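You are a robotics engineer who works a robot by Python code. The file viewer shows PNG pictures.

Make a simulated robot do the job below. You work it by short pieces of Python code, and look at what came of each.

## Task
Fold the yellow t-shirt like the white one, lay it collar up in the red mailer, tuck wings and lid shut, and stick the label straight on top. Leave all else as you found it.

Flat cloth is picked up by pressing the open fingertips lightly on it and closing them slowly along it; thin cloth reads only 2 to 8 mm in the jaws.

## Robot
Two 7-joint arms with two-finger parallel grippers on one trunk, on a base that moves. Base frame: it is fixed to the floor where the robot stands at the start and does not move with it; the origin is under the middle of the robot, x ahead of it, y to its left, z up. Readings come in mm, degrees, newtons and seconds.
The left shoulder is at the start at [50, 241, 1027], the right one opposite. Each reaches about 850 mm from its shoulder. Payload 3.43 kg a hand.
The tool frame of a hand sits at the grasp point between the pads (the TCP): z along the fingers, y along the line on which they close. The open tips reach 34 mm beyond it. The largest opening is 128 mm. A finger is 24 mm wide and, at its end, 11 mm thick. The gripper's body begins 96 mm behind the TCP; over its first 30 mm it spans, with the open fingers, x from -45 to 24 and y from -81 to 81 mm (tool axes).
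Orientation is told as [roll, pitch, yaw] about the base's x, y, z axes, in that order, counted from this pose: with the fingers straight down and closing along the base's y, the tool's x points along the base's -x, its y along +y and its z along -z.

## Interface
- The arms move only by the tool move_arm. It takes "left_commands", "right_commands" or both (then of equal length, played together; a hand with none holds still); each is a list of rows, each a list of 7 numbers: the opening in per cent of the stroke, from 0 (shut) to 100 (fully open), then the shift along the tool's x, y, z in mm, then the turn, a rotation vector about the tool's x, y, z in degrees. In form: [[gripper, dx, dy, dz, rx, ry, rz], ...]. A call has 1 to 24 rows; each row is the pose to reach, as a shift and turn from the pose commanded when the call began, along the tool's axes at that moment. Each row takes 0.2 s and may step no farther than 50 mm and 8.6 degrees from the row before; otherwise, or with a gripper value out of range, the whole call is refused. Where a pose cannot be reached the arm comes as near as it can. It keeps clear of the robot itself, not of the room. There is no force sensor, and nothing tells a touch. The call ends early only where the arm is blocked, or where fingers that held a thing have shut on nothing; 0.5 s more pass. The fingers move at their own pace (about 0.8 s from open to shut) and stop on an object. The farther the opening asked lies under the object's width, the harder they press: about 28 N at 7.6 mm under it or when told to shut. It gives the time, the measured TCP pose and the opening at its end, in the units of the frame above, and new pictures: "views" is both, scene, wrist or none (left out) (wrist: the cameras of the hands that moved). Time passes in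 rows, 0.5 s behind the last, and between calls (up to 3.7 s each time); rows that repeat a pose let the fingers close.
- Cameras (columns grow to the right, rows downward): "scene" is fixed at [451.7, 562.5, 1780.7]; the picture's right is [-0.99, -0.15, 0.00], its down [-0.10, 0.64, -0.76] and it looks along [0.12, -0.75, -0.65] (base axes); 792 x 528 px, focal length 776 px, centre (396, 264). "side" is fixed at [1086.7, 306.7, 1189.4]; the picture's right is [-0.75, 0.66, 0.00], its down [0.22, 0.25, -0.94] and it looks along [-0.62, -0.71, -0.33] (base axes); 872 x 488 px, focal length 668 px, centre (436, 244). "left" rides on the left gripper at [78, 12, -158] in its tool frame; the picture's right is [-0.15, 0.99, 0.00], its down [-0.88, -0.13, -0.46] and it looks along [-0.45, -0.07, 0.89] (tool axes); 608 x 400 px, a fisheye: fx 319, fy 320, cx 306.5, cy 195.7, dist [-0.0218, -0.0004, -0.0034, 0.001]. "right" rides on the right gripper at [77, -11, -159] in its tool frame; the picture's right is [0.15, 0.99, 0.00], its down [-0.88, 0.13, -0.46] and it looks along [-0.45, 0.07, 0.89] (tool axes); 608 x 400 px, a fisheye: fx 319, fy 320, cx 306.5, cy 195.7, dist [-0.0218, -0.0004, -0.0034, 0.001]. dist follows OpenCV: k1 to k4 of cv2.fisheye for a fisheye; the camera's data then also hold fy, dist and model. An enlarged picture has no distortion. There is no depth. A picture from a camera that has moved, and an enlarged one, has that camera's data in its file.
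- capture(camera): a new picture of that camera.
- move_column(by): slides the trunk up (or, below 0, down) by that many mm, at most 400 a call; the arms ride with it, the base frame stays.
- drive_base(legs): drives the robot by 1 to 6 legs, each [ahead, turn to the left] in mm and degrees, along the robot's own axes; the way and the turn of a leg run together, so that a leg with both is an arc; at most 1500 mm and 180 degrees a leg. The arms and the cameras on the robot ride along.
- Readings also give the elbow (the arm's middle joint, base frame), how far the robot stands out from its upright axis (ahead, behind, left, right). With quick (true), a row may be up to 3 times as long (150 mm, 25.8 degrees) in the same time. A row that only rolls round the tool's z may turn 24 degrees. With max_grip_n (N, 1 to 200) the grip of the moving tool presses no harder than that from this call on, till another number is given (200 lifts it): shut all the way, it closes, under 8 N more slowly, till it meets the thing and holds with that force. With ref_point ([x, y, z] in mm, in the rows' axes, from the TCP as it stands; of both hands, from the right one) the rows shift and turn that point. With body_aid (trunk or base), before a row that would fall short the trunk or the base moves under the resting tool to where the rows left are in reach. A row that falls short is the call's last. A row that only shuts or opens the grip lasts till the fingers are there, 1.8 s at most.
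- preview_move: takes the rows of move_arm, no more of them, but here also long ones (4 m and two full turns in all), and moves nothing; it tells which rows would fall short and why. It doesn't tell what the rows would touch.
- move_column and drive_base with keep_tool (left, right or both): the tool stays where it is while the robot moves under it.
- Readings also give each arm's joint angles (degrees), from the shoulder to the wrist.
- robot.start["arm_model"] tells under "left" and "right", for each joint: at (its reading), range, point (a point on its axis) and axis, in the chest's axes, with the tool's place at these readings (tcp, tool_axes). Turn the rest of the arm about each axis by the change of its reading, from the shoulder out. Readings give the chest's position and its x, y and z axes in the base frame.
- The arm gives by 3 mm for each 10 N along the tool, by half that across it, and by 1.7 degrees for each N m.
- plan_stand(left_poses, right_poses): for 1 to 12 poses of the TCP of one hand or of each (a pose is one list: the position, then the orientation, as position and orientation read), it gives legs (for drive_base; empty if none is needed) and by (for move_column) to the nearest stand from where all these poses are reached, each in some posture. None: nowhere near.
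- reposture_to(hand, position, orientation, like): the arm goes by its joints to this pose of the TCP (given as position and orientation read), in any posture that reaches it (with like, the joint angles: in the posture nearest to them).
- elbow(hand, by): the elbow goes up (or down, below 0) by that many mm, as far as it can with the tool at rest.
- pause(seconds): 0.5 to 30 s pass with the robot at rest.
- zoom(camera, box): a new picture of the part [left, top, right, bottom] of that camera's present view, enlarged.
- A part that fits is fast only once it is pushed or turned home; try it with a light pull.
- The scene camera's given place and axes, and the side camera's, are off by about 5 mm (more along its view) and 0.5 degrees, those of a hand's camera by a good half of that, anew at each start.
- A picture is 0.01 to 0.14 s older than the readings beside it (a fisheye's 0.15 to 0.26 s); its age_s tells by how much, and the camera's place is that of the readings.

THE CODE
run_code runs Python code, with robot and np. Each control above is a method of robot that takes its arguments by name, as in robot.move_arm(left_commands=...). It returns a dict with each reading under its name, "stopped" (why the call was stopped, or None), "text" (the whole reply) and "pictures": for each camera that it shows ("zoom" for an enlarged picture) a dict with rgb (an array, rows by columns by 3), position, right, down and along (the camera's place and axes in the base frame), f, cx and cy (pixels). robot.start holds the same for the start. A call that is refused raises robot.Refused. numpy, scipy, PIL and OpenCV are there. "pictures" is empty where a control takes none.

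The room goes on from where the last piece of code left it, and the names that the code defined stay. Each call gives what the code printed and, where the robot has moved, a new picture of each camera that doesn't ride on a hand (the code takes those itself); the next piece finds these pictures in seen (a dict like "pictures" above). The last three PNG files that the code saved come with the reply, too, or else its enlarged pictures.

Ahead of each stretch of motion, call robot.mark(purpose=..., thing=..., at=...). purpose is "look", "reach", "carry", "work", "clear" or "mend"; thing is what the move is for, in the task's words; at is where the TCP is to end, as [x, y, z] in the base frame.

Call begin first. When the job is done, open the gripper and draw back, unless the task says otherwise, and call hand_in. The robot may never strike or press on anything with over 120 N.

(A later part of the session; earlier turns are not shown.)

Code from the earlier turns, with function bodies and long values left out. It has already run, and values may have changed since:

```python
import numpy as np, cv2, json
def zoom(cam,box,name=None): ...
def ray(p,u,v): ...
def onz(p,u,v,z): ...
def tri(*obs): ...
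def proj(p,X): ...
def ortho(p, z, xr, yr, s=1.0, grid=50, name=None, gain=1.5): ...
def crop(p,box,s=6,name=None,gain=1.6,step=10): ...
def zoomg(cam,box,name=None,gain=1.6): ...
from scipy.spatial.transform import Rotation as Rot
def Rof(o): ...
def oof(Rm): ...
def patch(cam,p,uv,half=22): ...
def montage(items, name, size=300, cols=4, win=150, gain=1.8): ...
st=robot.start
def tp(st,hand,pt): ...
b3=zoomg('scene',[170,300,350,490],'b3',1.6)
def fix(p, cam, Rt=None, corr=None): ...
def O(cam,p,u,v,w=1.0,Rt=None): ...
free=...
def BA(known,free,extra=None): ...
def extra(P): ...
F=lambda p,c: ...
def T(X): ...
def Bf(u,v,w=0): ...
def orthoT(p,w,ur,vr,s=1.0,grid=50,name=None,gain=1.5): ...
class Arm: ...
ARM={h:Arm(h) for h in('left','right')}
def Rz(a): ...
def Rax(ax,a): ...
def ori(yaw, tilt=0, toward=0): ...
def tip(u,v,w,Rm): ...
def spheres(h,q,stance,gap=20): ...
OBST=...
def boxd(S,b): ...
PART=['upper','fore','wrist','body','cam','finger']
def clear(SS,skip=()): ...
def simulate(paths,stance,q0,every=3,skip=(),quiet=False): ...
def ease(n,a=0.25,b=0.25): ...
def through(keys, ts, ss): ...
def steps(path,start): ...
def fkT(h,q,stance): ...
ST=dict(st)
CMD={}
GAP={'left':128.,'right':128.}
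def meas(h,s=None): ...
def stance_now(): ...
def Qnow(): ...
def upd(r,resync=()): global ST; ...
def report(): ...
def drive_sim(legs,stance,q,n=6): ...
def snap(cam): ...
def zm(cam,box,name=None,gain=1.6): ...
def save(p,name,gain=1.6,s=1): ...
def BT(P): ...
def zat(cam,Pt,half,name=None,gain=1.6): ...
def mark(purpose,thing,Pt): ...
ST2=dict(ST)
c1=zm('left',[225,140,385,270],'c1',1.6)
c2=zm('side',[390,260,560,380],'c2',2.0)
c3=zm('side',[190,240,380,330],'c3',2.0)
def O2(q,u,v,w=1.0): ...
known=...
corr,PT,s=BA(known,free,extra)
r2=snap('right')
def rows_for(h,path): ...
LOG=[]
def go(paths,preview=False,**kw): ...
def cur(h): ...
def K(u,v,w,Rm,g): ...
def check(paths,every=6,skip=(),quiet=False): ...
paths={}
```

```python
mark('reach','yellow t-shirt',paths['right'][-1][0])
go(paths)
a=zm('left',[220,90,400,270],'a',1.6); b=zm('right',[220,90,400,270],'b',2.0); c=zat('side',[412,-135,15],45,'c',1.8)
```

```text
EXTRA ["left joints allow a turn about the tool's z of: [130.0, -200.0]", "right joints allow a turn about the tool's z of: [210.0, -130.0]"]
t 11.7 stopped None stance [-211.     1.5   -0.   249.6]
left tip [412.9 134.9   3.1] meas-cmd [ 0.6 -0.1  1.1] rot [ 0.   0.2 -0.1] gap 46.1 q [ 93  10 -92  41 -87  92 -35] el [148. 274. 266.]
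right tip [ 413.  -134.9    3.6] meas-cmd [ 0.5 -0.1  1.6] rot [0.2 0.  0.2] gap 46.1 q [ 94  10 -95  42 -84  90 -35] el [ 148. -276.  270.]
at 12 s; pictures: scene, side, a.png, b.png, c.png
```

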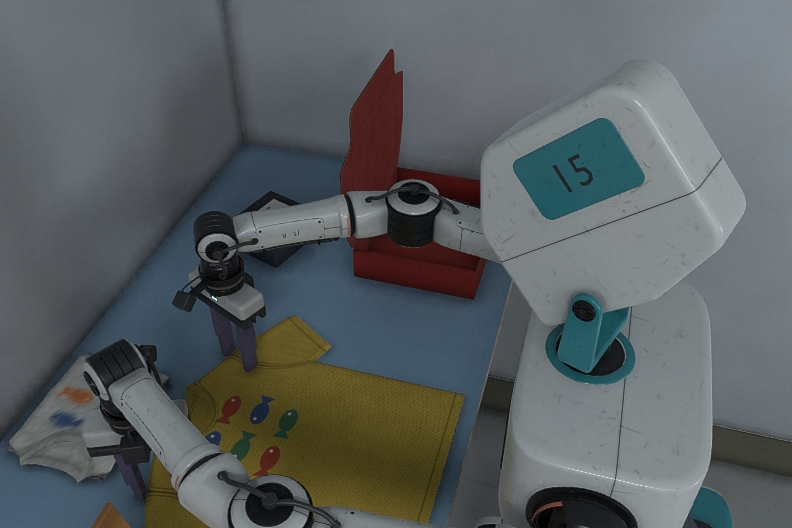

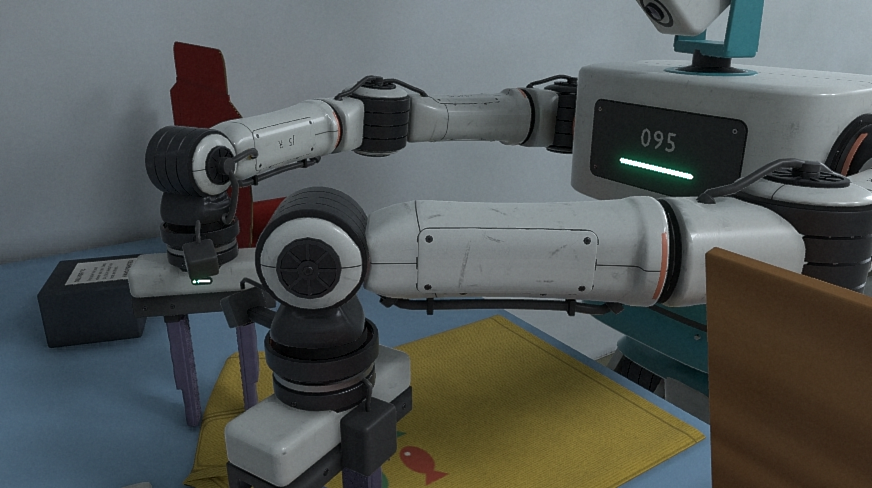

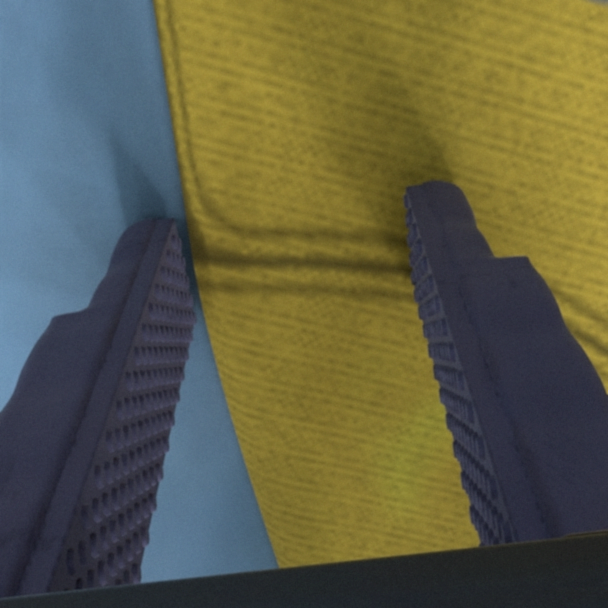

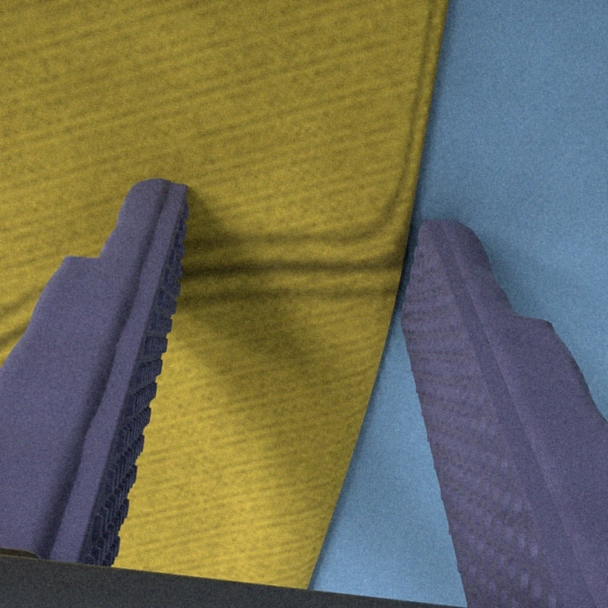

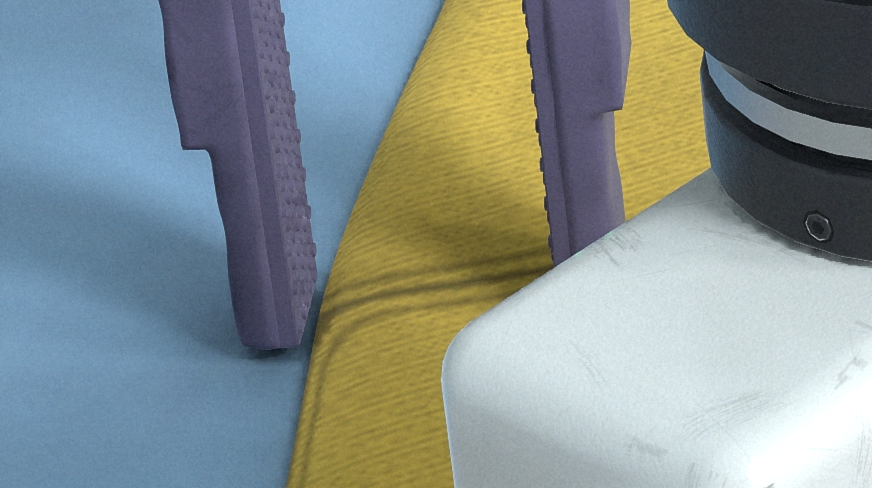

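```python
paths={}
for h,dz in(('left',-0.8),('right',-0.4)):
    p,Rm,g=cur(h)
    paths[h]=[(p+[0,0,dz],Rm,gg) for gg in(42,37,32,27,22,17,12,6,0,0,0)]
mark('work','yellow t-shirt',paths['right'][-1][0])
go(paths)
a=zm('left',[220,90,400,270],'a',1.6); b=zm('right',[220,90,400,270],'b',2.0); c=zat('side',[412,-135,15],45,'c',1.8)
```

```text
EXTRA ["left joints allow a turn about the tool's z of: [130.0, -200.0]", "right joints allow a turn about the tool's z of: [210.0, -130.0]"]
t 20.7 stopped None stance [-211.3    1.4   -0.   249.5]
left tip [411.8 133.8   3.1] meas-cmd [-0.7 -1.   1.9] rot [-0.3 -0.   0.1] gap 3.7 q [ 93  10 -92  42 -87  91 -34] el [148. 278. 264.]
right tip [ 412.5 -133.9    3.8] meas-cmd [0.1 0.9 2.2] rot [ 0.4  0.1 -0.2] gap 6.5 q [ 94  10 -95  42 -84  90 -34] el [ 147. -275.  270.]
at 21 s; pictures: scene, side, a.png, b.png, c.png
```

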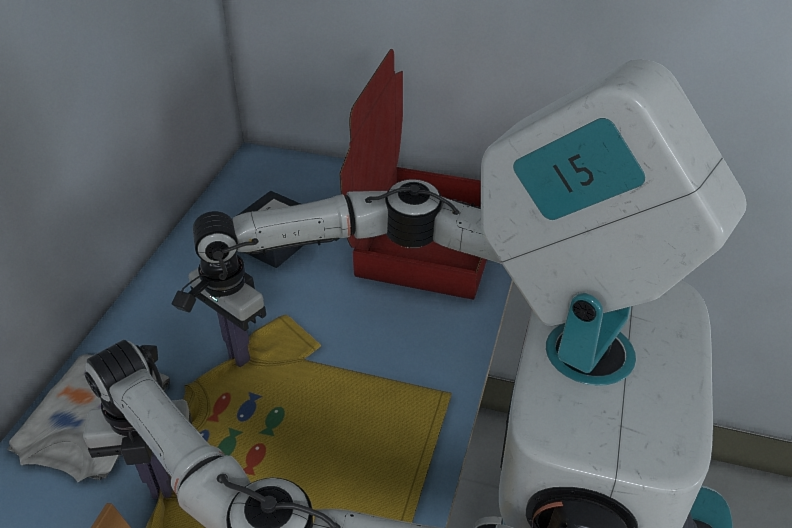

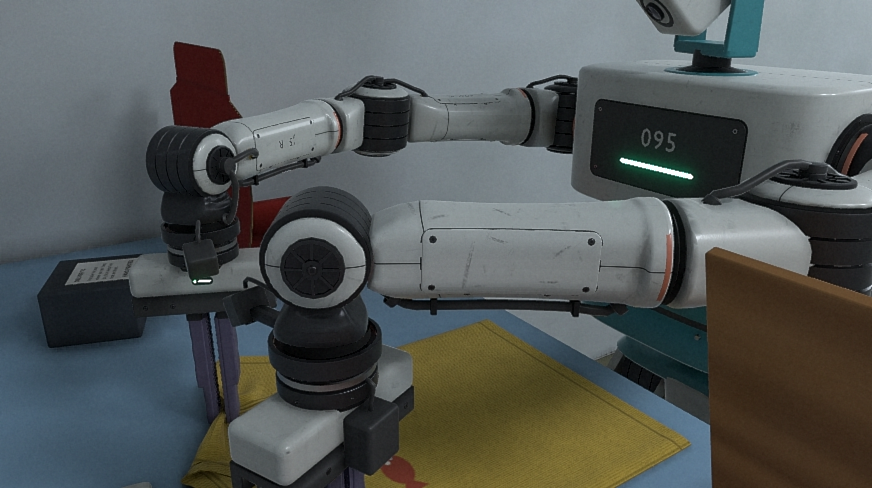

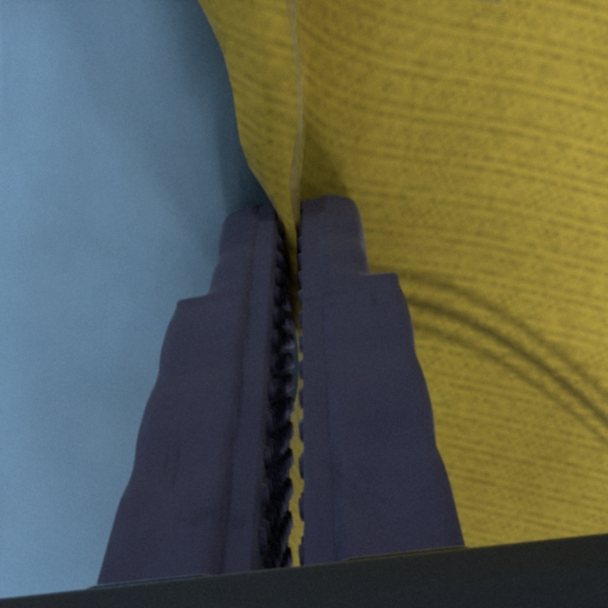

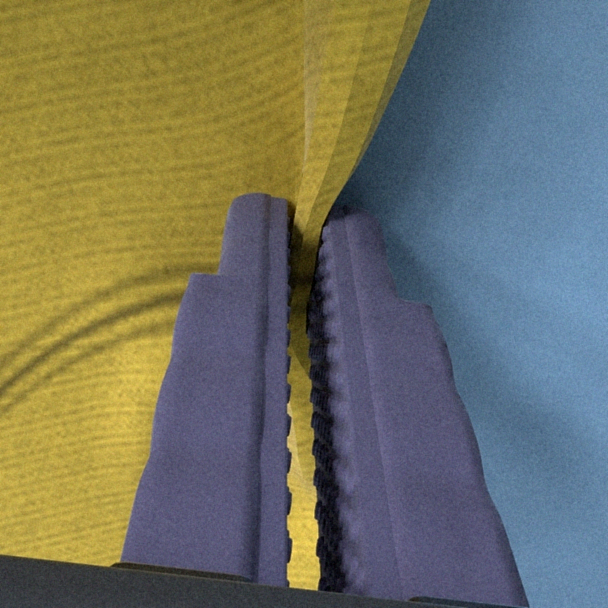

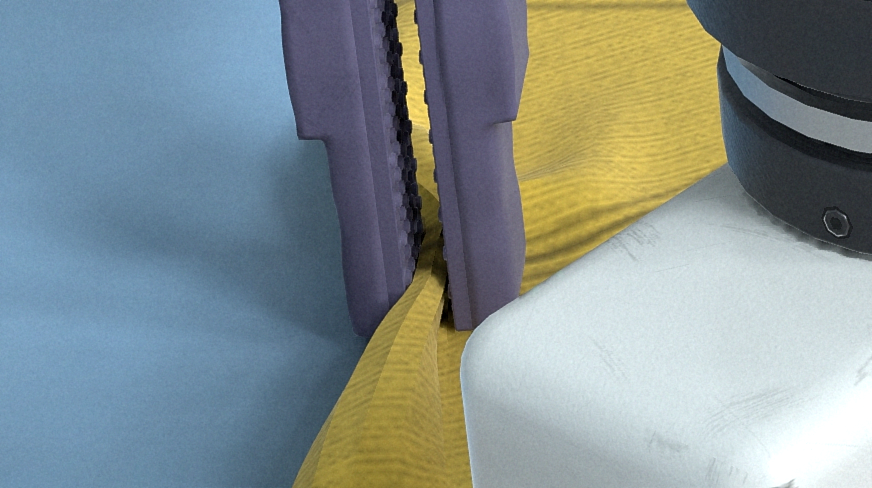

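```python
mark('carry','yellow t-shirt',CMD['right'][0]+[0,0,170])
r=robot.move_column(by=170); upd(r)
for h in CMD: CMD[h]=(CMD[h][0]+[0,0,170],CMD[h][1])
print(r['text'][-400:]); report()
save(snap('left'),'a',1.6,1.5);save(snap('right'),'b',1.8,1.5)
```

```text
tion: [0.0, 0.0, -121.4]
right_finger_gap: 3.1
right_joint angles: [93.7, 10.3, -95.0, 42.1, -84.3, 89.8, -34.5]
right_elbow: [582.0, -382.0, 1219.0]
trunk travel left (down, up): [-370.0, 31.0]
robot x, y, heading: [266.2, -59.5, -7.2]
stands out: [690.0, 280.0, 340.0, 340.0]
chest position: [263.2, -60.2, 1200.3]
chest axes: [[0.9915, -0.1303, -0.0002], [0.1303, 0.9915, 0.0], [0.0002, 0.0, 1.0]]
t 23.4 stopped None stance [-210.4    1.5   -0.   421.8]
left tip [413.3 134.6 170.3] meas-cmd [ 0.8 -0.3 -0.9] rot [-0.2 -0.1  0.1] gap 3.7 q [ 93  10 -92  42 -87  91 -34] el [148. 278. 436.]
right tip [ 413.4 -135.3  171. ] meas-cmd [ 0.9 -0.3 -0.6] rot [0.  0.  0.1] gap 3.1 q [ 94  10 -95  42 -84  90 -34] el [ 148. -276.  440.]
at 24 s; pictures: scene, side, a.png, b.png
```

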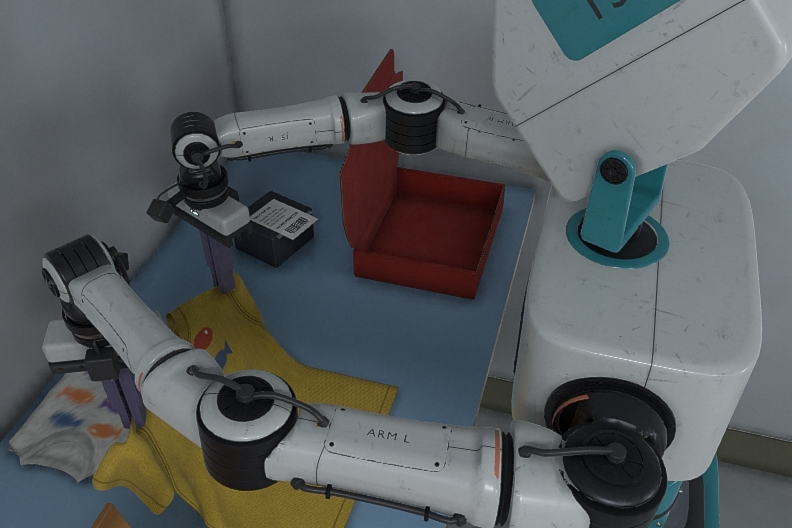

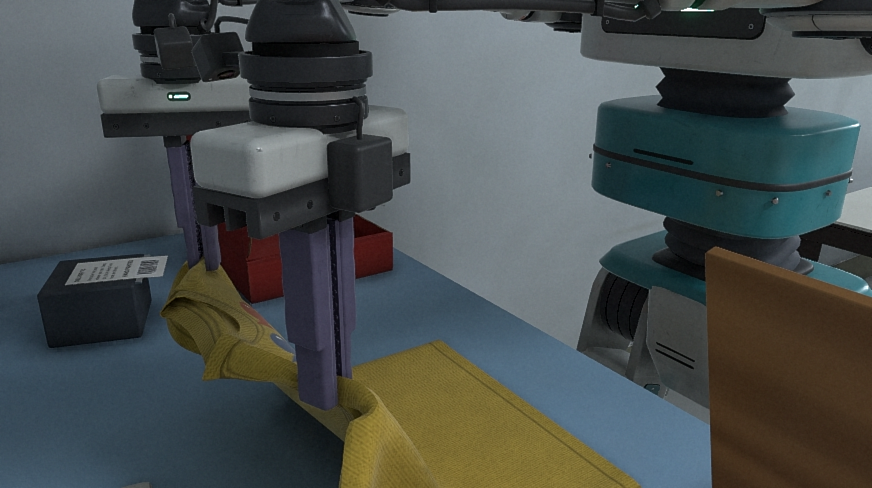

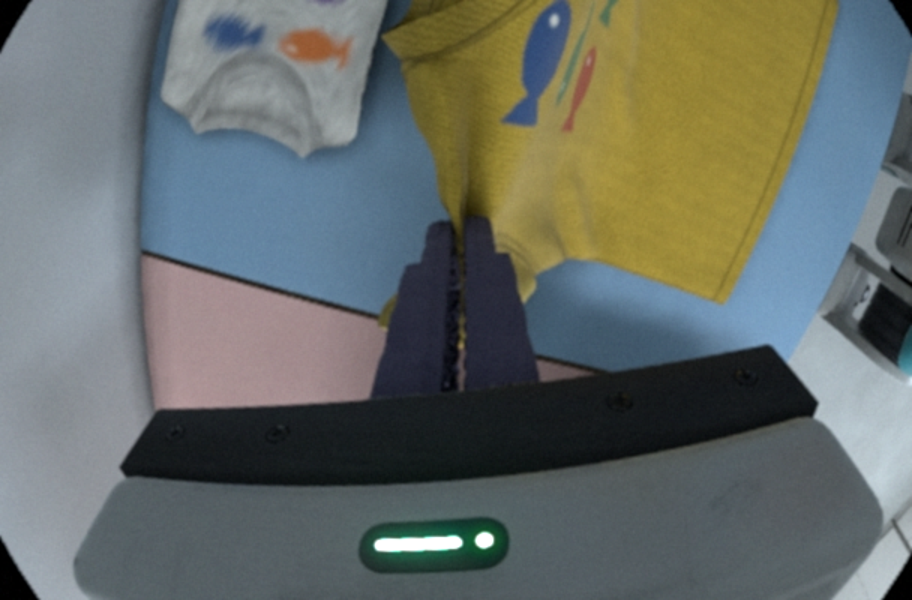

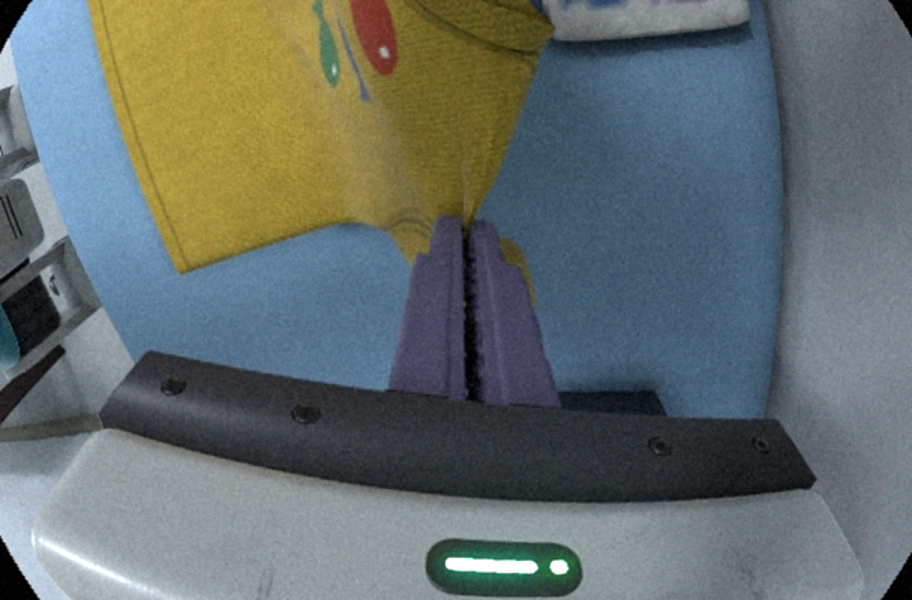

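```python
a=zm('side',[130,235,470,488],'a',1.8); b=zm('scene',[60,260,420,528],'b',1.7); c=zm('left',[200,0,460,220],'c',1.6)
```

```text
at 24 s; pictures: a.png, b.png, c.png
```

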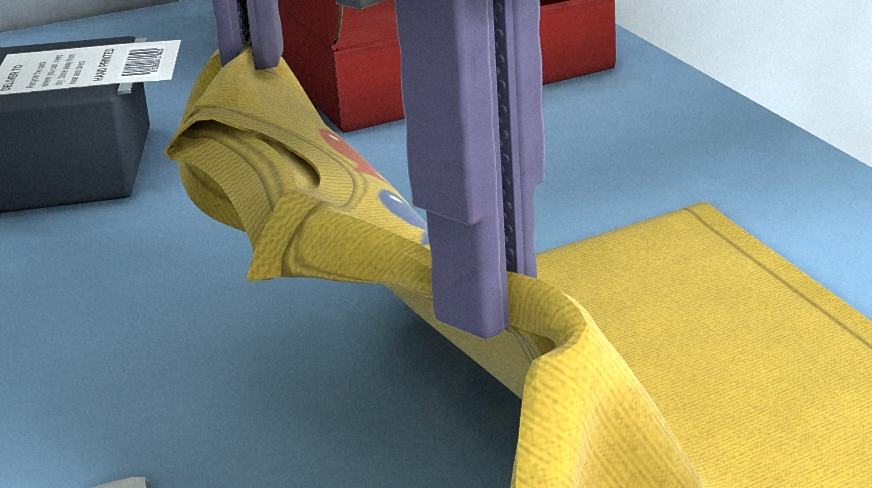

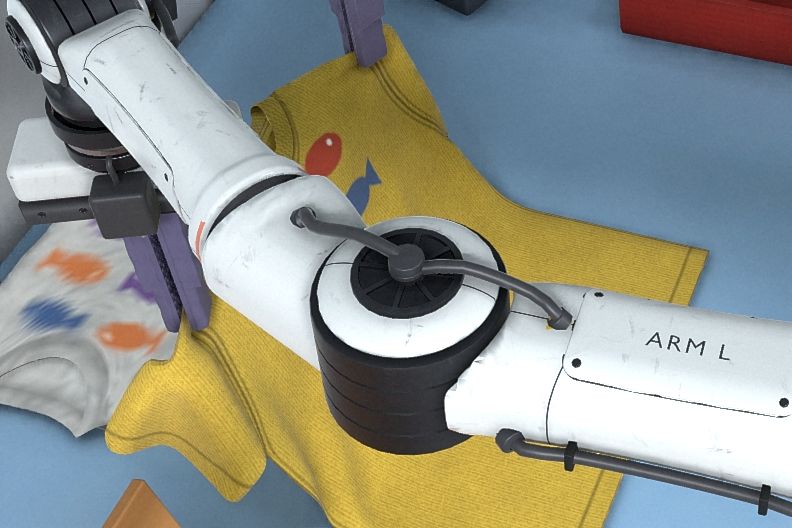

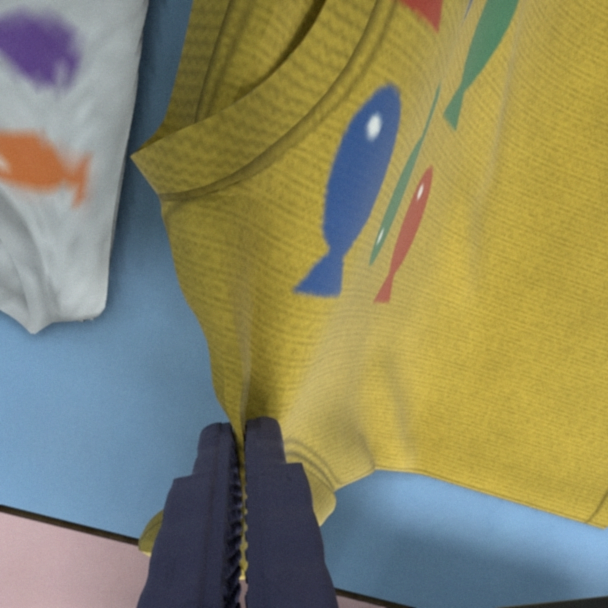

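```python
def clear(SS,skip=()):
    out=[]
    for h,(S,Sc) in SS.items():
        for n,b in OBST.items():
            d=boxd(S,b)
            if n=='table' or n in skip: d=np.where(S[:,4]==5,999,d)
            i=d.argmin(); out.append((round(d[i]),h[0]+'.'+PART[int(S[i,4])]+'-'+n))
        m=Sc[:,4]>0
        for n,b in(('trunk',([-130,-135,-600],[145,135,120])),('head',([-60,-130,190],[220,130,450]))):
            d=boxd(Sc[m],b); i=d.argmin(); out.append((round(d[i]),h[0]+'.'+PART[int(Sc[m][i,4])]+'-'+n))
    if len(SS)==2:
        A=SS['left'][0];B=SS['right'][0]
        D=np.linalg.norm(A[:,None,:3]-B[None,:,:3],axis=2)-A[:,None,3]-B[None,:,3]; i,j=np.unravel_index(D.argmin(),D.shape)
        out.append((round(D[i,j]),'l.'+PART[int(A[i,4])]+'-r.'+PART[int(B[j,4])]))
    return sorted(out)
def solve0(h,k,stance,q=(100,25,-95,80,-80,85,0)):
    C=Rz(stance[2]);o=np.array([stance[0],stance[1],stance[3]])
    return ARM[h].ik(C.T@(k[0]-o),C.T@k[1],q,it=100)[0]
vc=0
for stance in((-211,0,0,420),(-211,0,0,320),(-260,0,0,380)):
    print('==',stance)
    far=[K(385,vc+147,3,ori(180,40,0),0),K(385,vc+88,60,ori(180,30,0),0),K(385,vc+29,15,ori(180,20,0),0)]
    near=[K(78,vc+228,3,ori(63),0),K(78,vc+88,110,ori(90,15,-90),0),K(78,vc-52,20,ori(110,30,-90),0)]
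    pp={'right':through(far,range(3),np.linspace(0,2,9)),'left':through(near,range(3),np.linspace(0,2,9))}
    q0={'right':solve0('right',far[0],stance),'left':solve0('left',near[0],stance,(100,60,-95,130,-80,85,-50))}
    simulate(pp,stance,q0,every=2)
```

```text
== (-211, 0, 0, 420)
0  r e5/0 q[  67  -20 -103   46 -145   64   87] el[ 100 -117  305] l e0/0 q[  65   62  -97  133 -119   77  -42] el[-13 505 348] [(27, 'l.body-r.wrist'), (46, 'l.body-bin')]
2  r e0/0 q[  74  -12  -99   58 -136   70   83] el[ 126 -156  336] l e0/0 q[  71   56  -87  138 -105   82  -22] el[ 19 487 360] [(29, 'l.body-r.wrist'), (78, 'l.body-trunk')]
4  r e0/0 q[  78   -7  -97   63 -128   71   79] el[ 137 -184  353] l e0/0 q[  72   48  -84  138 -103   79   -1] el[ 53 457 354] [(46, 'l.body-r.wrist'), (59, 'l.body-trunk')]
6  r e0/0 q[  78   -3  -97   63 -122   71   74] el[ 141 -206  354] l e0/0 q[  67   39  -86  133 -110   72   12] el[ 72 421 322] [(61, 'l.body-trunk'), (68, 'l.body-r.wrist')]
8  r e0/0 q[  76    0  -98   60 -118   68   68] el[ 139 -219  341] l e0/0 q[  55   31  -90  122 -125   61   21] el[ 66 383 262] [(62, 'l.body-trunk'), (82, 'l.cam-r.fore')]
worst (25, 'l.body-r.wrist') ik err 5.7
== (-211, 0, 0, 320)
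0  r e0/0 q[  80  -16  -99   60 -137   74   87] el[ 126 -136  264] l e0/0 q[  85   65  -96  141 -100   85  -41] el[-12 513 304] [(24, 'l.body-r.wrist'), (46, 'l.body-bin')]
2  r e0/0 q[  86  -10  -95   66 -127   78   82] el[ 140 -168  295] l e0/0 q[ 93  56 -86 139 -82  85 -20] el[ 27 488 333] [(29, 'l.body-r.wrist'), (78, 'l.body-trunk')]
4  r e0/0 q[  89   -5  -93   68 -119   79   77] el[ 146 -194  311] l e0/0 q[ 96  48 -84 138 -80  79   1] el[ 61 457 346] [(46, 'l.body-r.wrist'), (59, 'l.body-trunk')]
6  r e0/0 q[  89   -1  -93   69 -114   78   73] el[ 149 -216  312] l e0/0 q[ 91  39 -87 135 -88  70  16] el[ 92 421 327] [(61, 'l.body-trunk'), (68, 'l.body-r.wrist')]
8  r e0/0 q[  86    2  -94   67 -110   76   68] el[ 149 -233  298] l e0/0 q[  80   31  -95  130 -109   59   32] el[111 381 268] [(62, 'l.body-trunk'), (82, 'l.cam-r.fore')]
worst (24, 'l.body-r.wrist') ik err 0.0
== (-260, 0, 0, 380)
0  r e54/4 q[  69  -20  -93   34 -145   61   74] el[  55 -116  277] l e0/0 q[  76   59  -97  127 -108   79  -47] el[-40 497 334] [(46, 'l.body-bin'), (61, 'l.body-r.wrist')]
2  r e0/0 q[  76  -16  -91   45 -134   68   71] el[  74 -136  309] l e0/0 q[ 82  54 -88 129 -94  83 -28] el[-12 479 354] [(29, 'l.body-r.wrist'), (111, 'r.body-binlid')]
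4  r e0/0 q[  80  -11  -90   49 -126   71   66] el[  85 -162  325] l e0/0 q[ 84  46 -85 129 -91  78  -8] el[ 17 452 356] [(46, 'l.body-r.wrist'), (108, 'l.body-trunk')]
6  r e0/0 q[  80   -8  -90   48 -120   71   61] el[  90 -179  327] l e0/0 q[ 79  39 -86 125 -97  70   5] el[ 40 419 331] [(54, 'l.cam-r.fore'), (110, 'l.body-trunk')]
8  r e0/0 q[  78   -6  -91   44 -115   69   55] el[  89 -187  315] l e0/0 q[  67   30  -91  117 -112   58   17] el[ 46 381 273] [(49, 'l.cam-r.fore'), (103, 'l.upper-bin')]
worst (25, 'l.body-r.wrist') ik err 66.1
at 24 s; pictures: none, as the robot has not moved
```

```python
paths={}
for h,sg in(('left',1),('right',-1)):
    paths[h]=through([cur(h),K(420,sg*136,300,ori(sg*114,38,0),0),K(420,sg*137,410,ori(sg*114,76,0),0)],[0,.5,1],ease(13,.25,.3))
qq,_,_=check(paths,every=4); r=go(paths,True)
if 'every row' in r['text']:
    mark('carry','yellow t-shirt',paths['right'][-1][0]); go(paths)
    save(snap('left'),'a',1.6,1.5);save(snap('right'),'b',1.8,1.5)
```

```text
left 13 max step [25.2  7.7]
right 13 max step [25.1  7.7]
0  l e0/0 q[ 94  12 -93  47 -87  90 -31] el[146 289 441] r e0/0 q[ 95  13 -95  47 -85  89 -32] el[ 146 -288  445] [(52, 'l.cam-r.cam'), (118, 'l.fore-binlid')]
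4  l e0/0 q[ 104   29  -95   86 -101   78   -7] el[113 376 488] r e0/0 q[ 105   29  -97   86 -100   76   -7] el[ 110 -374  494] [(53, 'l.cam-r.cam'), (158, 'l.body-binlid')]
8  l e0/0 q[ 110   38  -98  112 -131   74   16] el[ 83 417 507] r e0/0 q[ 111   38 -100  112 -131   73   17] el[  80 -416  511] [(55, 'l.cam-r.cam'), (157, 'l.fore-head')]
12  l e0/0 q[ 122   36 -115  120 -150   72   37] el[ 65 412 552] r e0/0 q[ 122   37 -115  120 -150   72   37] el[  63 -412  552] [(56, 'l.cam-r.cam'), (141, 'l.fore-head')]
worst (52, 'l.cam-r.cam') ik err 0.0
preview: every row is in reach
EXTRA ["left joints allow a turn about the tool's z of: [240.0, -170.0]", "right joints allow a turn about the tool's z of: [170.0, -230.0]"]
t 27.5 stopped None stance [-210.6    1.3   -0.   420.4]
left tip [420.2 136.6 410.2] meas-cmd [ 0.2 -0.4  0.3] rot [-0.1  0.1 -0. ] gap 3.7 q [ 107   40  -98  120 -154   78   25] el [ 79. 427. 492.]
right tip [ 420.2 -136.9  409.6] meas-cmd [ 0.2 -0.1 -0.3] rot [0.3 0.1 0.3] gap 3.1 q [ 110   40 -102  120 -153   76   27] el [  74. -426.  502.]
at 28 s; pictures: scene, side, a.png, b.png
```

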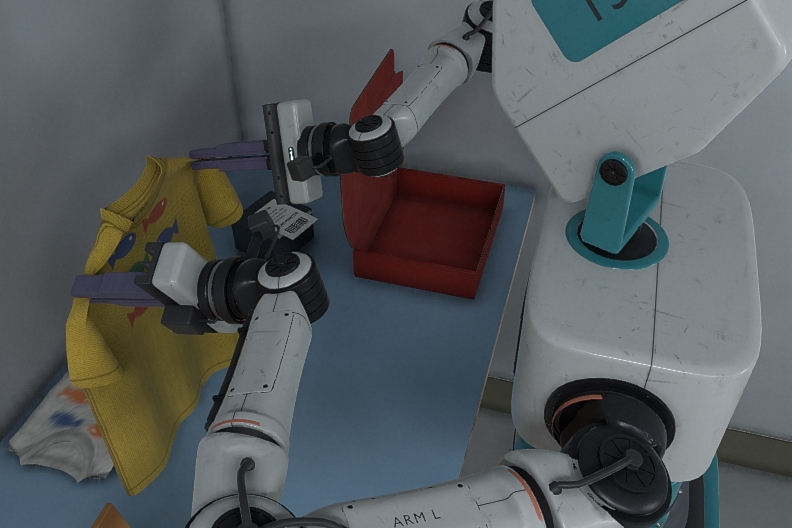

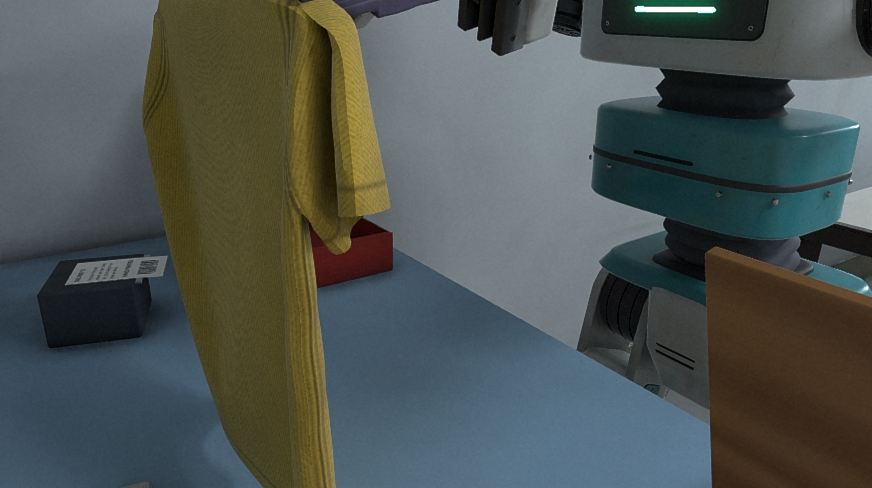

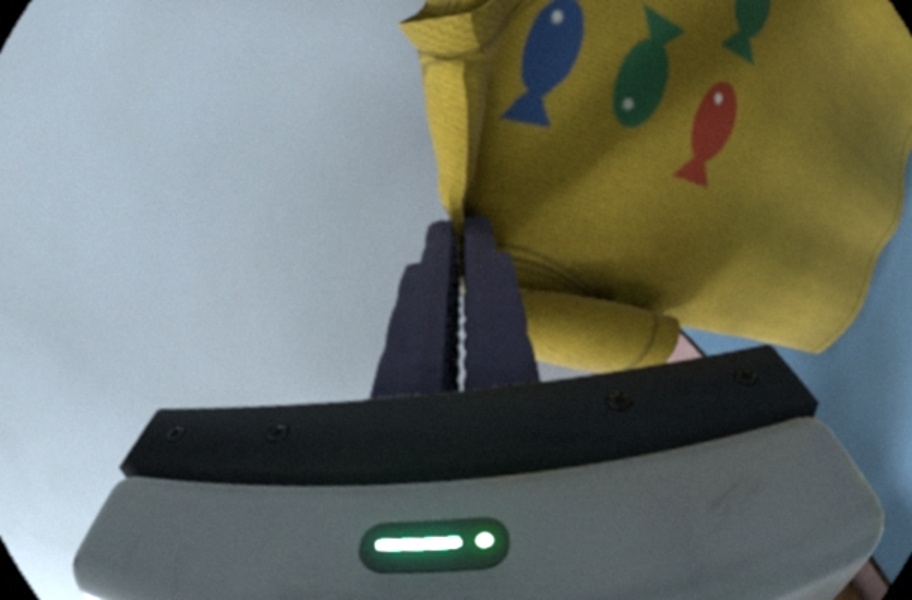

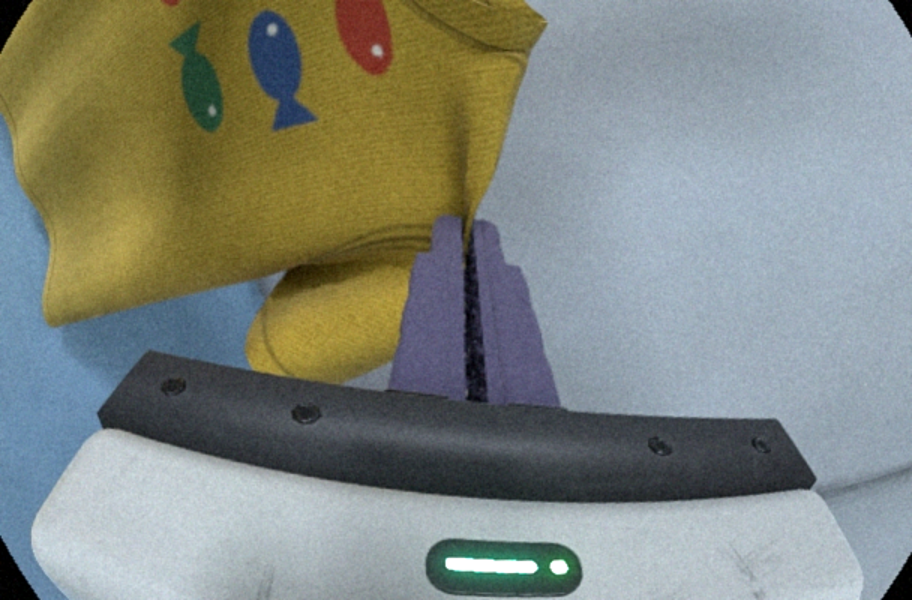

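```python
a=zm('scene',[20,140,290,510],'a',1.7); b=zm('left',[290,120,590,300],'b',1.6); c=zm('right',[10,120,330,300],'c',1.9)
sdn=snap('side');scn=snap('scene')
```

```text
at 29 s; pictures: a.png, b.png, c.png
```

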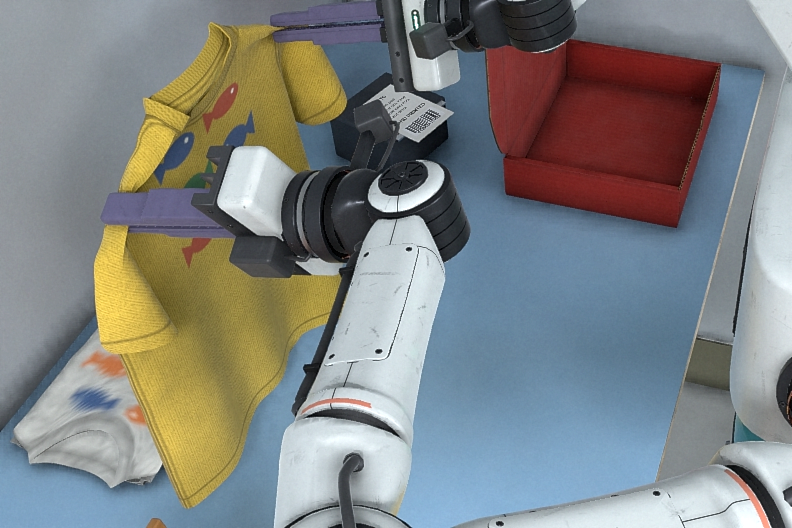

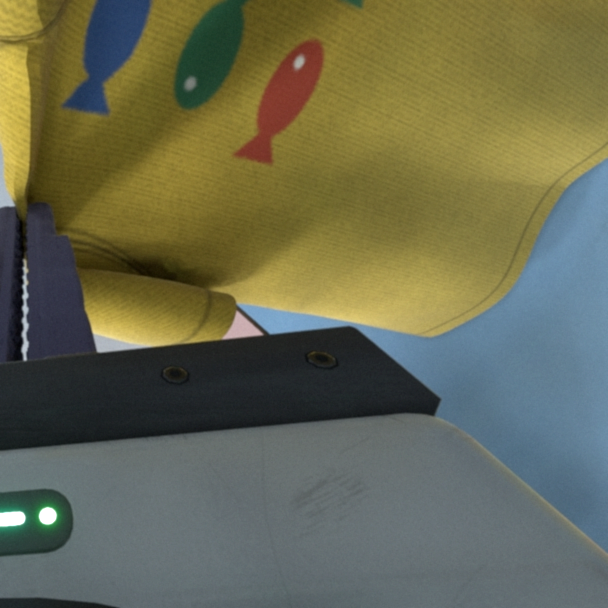

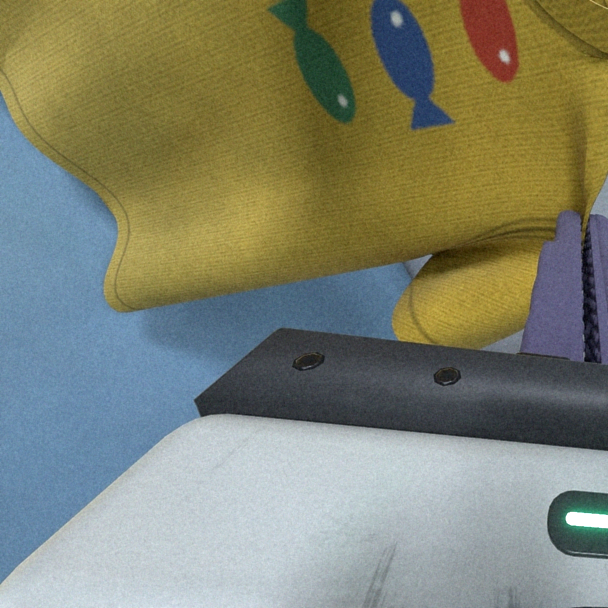

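```python
def TT(*o):
    X,e=tri(*o); return T(X),e
print('hem L',TT((a,187,507),(b,435,336)))
print('sleeve L tip',TT((a,103,352),(sdn,341,218)))
print('sleeve L bulge',TT((a,177,335),(b,238,303)))
print('sleeve R bulge',TT((a,345,103),(c,393,325)))
print('armpit L', T(tri((sdn,300,210),(b,165,282))[0]))
d=zm('side',[250,0,430,270],'d',1.8)
```

```text
hem L (array([428.2, 172.4,  42.8]), [2.6, 2.6])
sleeve L tip (array([425.2, 195.4, 307.9]), [1.1, 1.1])
sleeve L bulge (array([392.3, 149.7, 290. ]), [3.3, 3.3])
sleeve R bulge (array([ 369. , -149.6,  317.1]), [1.0, 1.0])
armpit L [435.  163.9 307. ]
at 29 s; pictures: d.png
```

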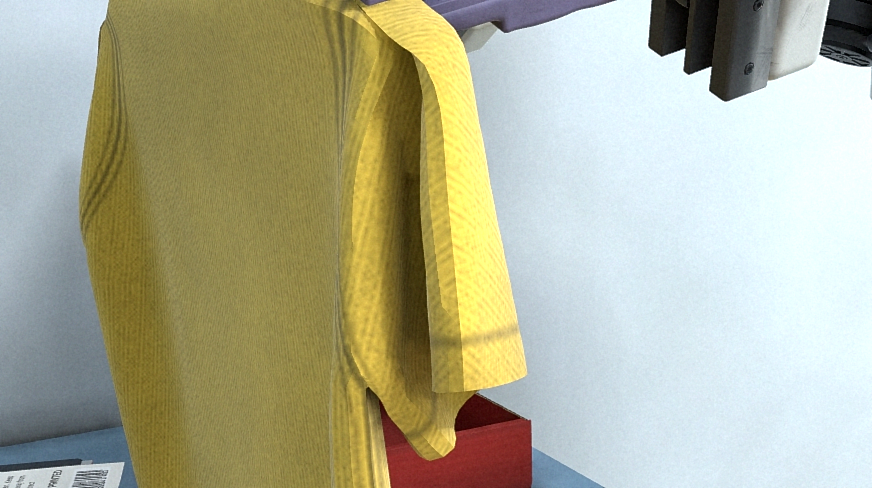

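```python
def laydown():
    P={}
    for h,sg in(('left',1),('right',-1)):
        ks=[cur(h),K(385,sg*137,345,ori(sg*100,74,-sg*8),0),K(240,sg*137,215,ori(sg*74,70,-sg*22),0),K(110,sg*137,100,ori(sg*66,70,-sg*24),0),K(28,sg*137,22,ori(sg*66,72,-sg*24),0)]
        P[h]=through(ks,[0,.13,.48,.79,1],ease(24,.12,.2))
    return P
paths=laydown()
for ub in(-381,-401):
    stn=(ub,1.3,0,420.4); q0={h:solve0(h,cur(h),stn,Qnow()[h]) for h in CMD}; print(ub,q0)
    simulate(paths,stn,q0,every=6)
print([steps(paths[h],cur(h)) for h in paths])
```

```text
-381 {'left': array([ 115.8,   20.3, -122.1,   76.7, -145. ,   44.2,   30.2]), 'right': array([ 115.8,   20.8, -122. ,   76.9, -145.1,   44. ,   30.1])}
0  l e0/0 q[ 116   21 -123   78 -147   44   31] el[-60 340 538] r e0/0 q[ 116   22 -123   79 -147   43   31] el[ -61 -339  538] [(62, 'l.cam-r.cam'), (170, 'l.body-binlid')]
6  l e9/3 q[  62   41  -63  103 -161   49  -20] el[-109  432  313] r e8/3 q[  61   41  -62  103 -161   49  -21] el[-111 -430  311] [(133, 'l.body-binlid'), (149, 'l.cam-r.cam')]
12  l e0/0 q[   6   13  -10  122 -158   54  -90] el[-280  310  122] r e0/0 q[   6   14  -10  122 -158   54  -89] el[-280 -313  123] [(104, 'l.body-bin'), (108, 'l.fore-trunk')]
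18  l e0/0 q[ -26   -1    0  126 -142   38 -131] el[-447  239  132] r e0/0 q[ -26    0    0  126 -141   38 -130] el[-447 -242  132] [(57, 'l.fore-trunk'), (61, 'r.fore-trunk')]
23  l e0/0 q[ -36   13   -8  120 -131   15 -136] el[-494  307  164] r e0/0 q[ -36   13   -8  120 -131   15 -136] el[-494 -309  165] [(24, 'l.cam-trunk'), (24, 'r.cam-trunk')]
worst (24, 'l.cam-trunk') ik err 17.8
-401 {'left': array([ 113.6,   18.1, -121.3,   70. , -143.3,   41.1,   27.2]), 'right': array([ 113.6,   18.5, -121.3,   70.2, -143.4,   41. ,   27.1])}
0  l e0/0 q[ 113   19 -122   72 -145   40   28] el[-73 328 530] r e0/0 q[ 113   20 -122   72 -145   40   28] el[ -74 -328  529] [(62, 'l.cam-r.cam'), (170, 'l.body-binlid')]
6  l e5/2 q[  66   40  -68   97 -161   46  -19] el[-119  427  327] r e4/1 q[  66   40  -67   97 -161   46  -19] el[-120 -426  327] [(132, 'l.body-binlid'), (150, 'l.cam-r.cam')]
12  l e0/0 q[  10   17  -13  117 -158   52  -86] el[-279  330  131] r e0/0 q[  10   18  -13  117 -157   51  -85] el[-279 -333  133] [(104, 'l.body-bin'), (127, 'l.fore-trunk')]
18  l e0/0 q[ -22    0    0  123 -143   39 -129] el[-446  240  125] r e0/0 q[ -22    1    0  123 -143   39 -129] el[-446 -243  125] [(58, 'l.fore-trunk'), (62, 'r.fore-trunk')]
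23  l e0/0 q[ -32   11   -7  118 -132   18 -135] el[-498  300  153] r e0/0 q[ -32   12   -7  118 -132   17 -134] el[-497 -301  153] [(44, 'l.cam-trunk'), (44, 'r.cam-trunk')]
worst (44, 'l.cam-trunk') ik err 10.6
[(np.float64(26.70950990707461), np.float64(4.030648610634243)), (np.float64(26.70950990707461), np.float64(4.030648610634243))]
at 29 s; pictures: none, as the robot has not moved
```

```python
mark('carry','yellow t-shirt',CMD['right'][0])
r=robot.drive_base(legs=[[-200,0]],keep_tool='both'); upd(r); print(r['text'][-300:]); report()
paths=laydown(); go(paths,True)
```

```text
5, 44.6, 12.8]
right_elbow: [356.0, -407.0, 1261.0]
trunk travel left (down, up): [-369.0, 32.0]
robot x, y, heading: [61.8, -29.2, -7.4]
stands out: [840.0, 280.0, 400.0, 400.0]
chest position: [62.0, -34.0, 1197.6]
chest axes: [[0.9919, -0.1273, -0.0003], [0.1273, 0.9919, 0.0], [0.0003, 0.0, 1.0]]
t 33.3 stopped None stance [-413.3    1.2    0.2  419.1]
left tip [417.  138.9 409.9] meas-cmd [-3.   1.8 -0. ] rot [-0.1  0.1  0.2] gap 3.7 q [ 101   21  -99   66 -149   46   11] el [-73. 334. 474.]
right tip [ 418.4 -133.7  409.6] meas-cmd [-1.6  3.  -0.3] rot [0.3 0.2 0.4] gap 3.1 q [ 103   21 -103   66 -148   45   13] el [ -73. -330.  482.]
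preview: every row is in reach
at 34 s; pictures: scene, side
```

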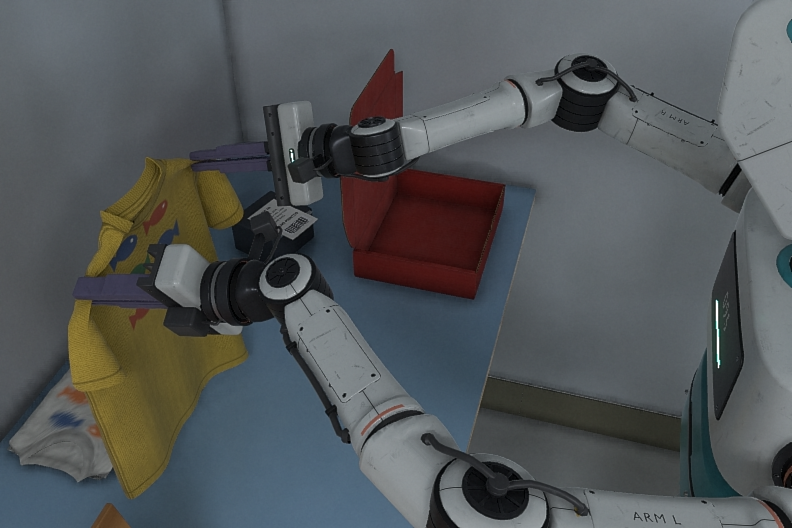

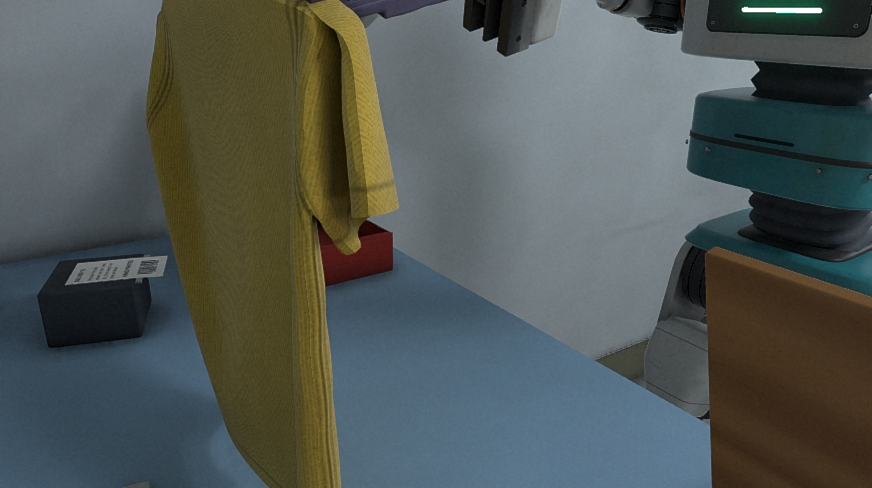

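```python
upd({},('left','right'))
paths=laydown()
mark('carry','yellow t-shirt',paths['right'][-1][0]); go(paths)
save(snap('left'),'a',1.6,1.5);save(snap('right'),'b',1.8,1.5)
orthoT(snap('scene'),4,(-120,520),(-400,300),1.4,name='o1')
```

```text
EXTRA ["left joints allow a turn about the tool's z of: [70.0, -80.0]", "right joints allow a turn about the tool's z of: [80.0, -70.0]"]
t 39.2 stopped None stance [-413.6    1.3    0.2  419.2]
left tip [ 28.1 137.3  21.8] meas-cmd [ 0.1  0.4 -0.2] rot [-0.  -0.1 -0.1] gap 3.7 q [ -29   18  -12  117 -148   14 -114] el [-489.  333.  150.]
right tip [  27.4 -136.8   21.7] meas-cmd [-0.6  0.2 -0.1] rot [-0.1  0.4 -0. ] gap 3.1 q [ -29   18  -12  118 -149   15 -112] el [-489. -333.  152.]
at 39 s; pictures: scene, side, a.png, b.png, o1.png
```

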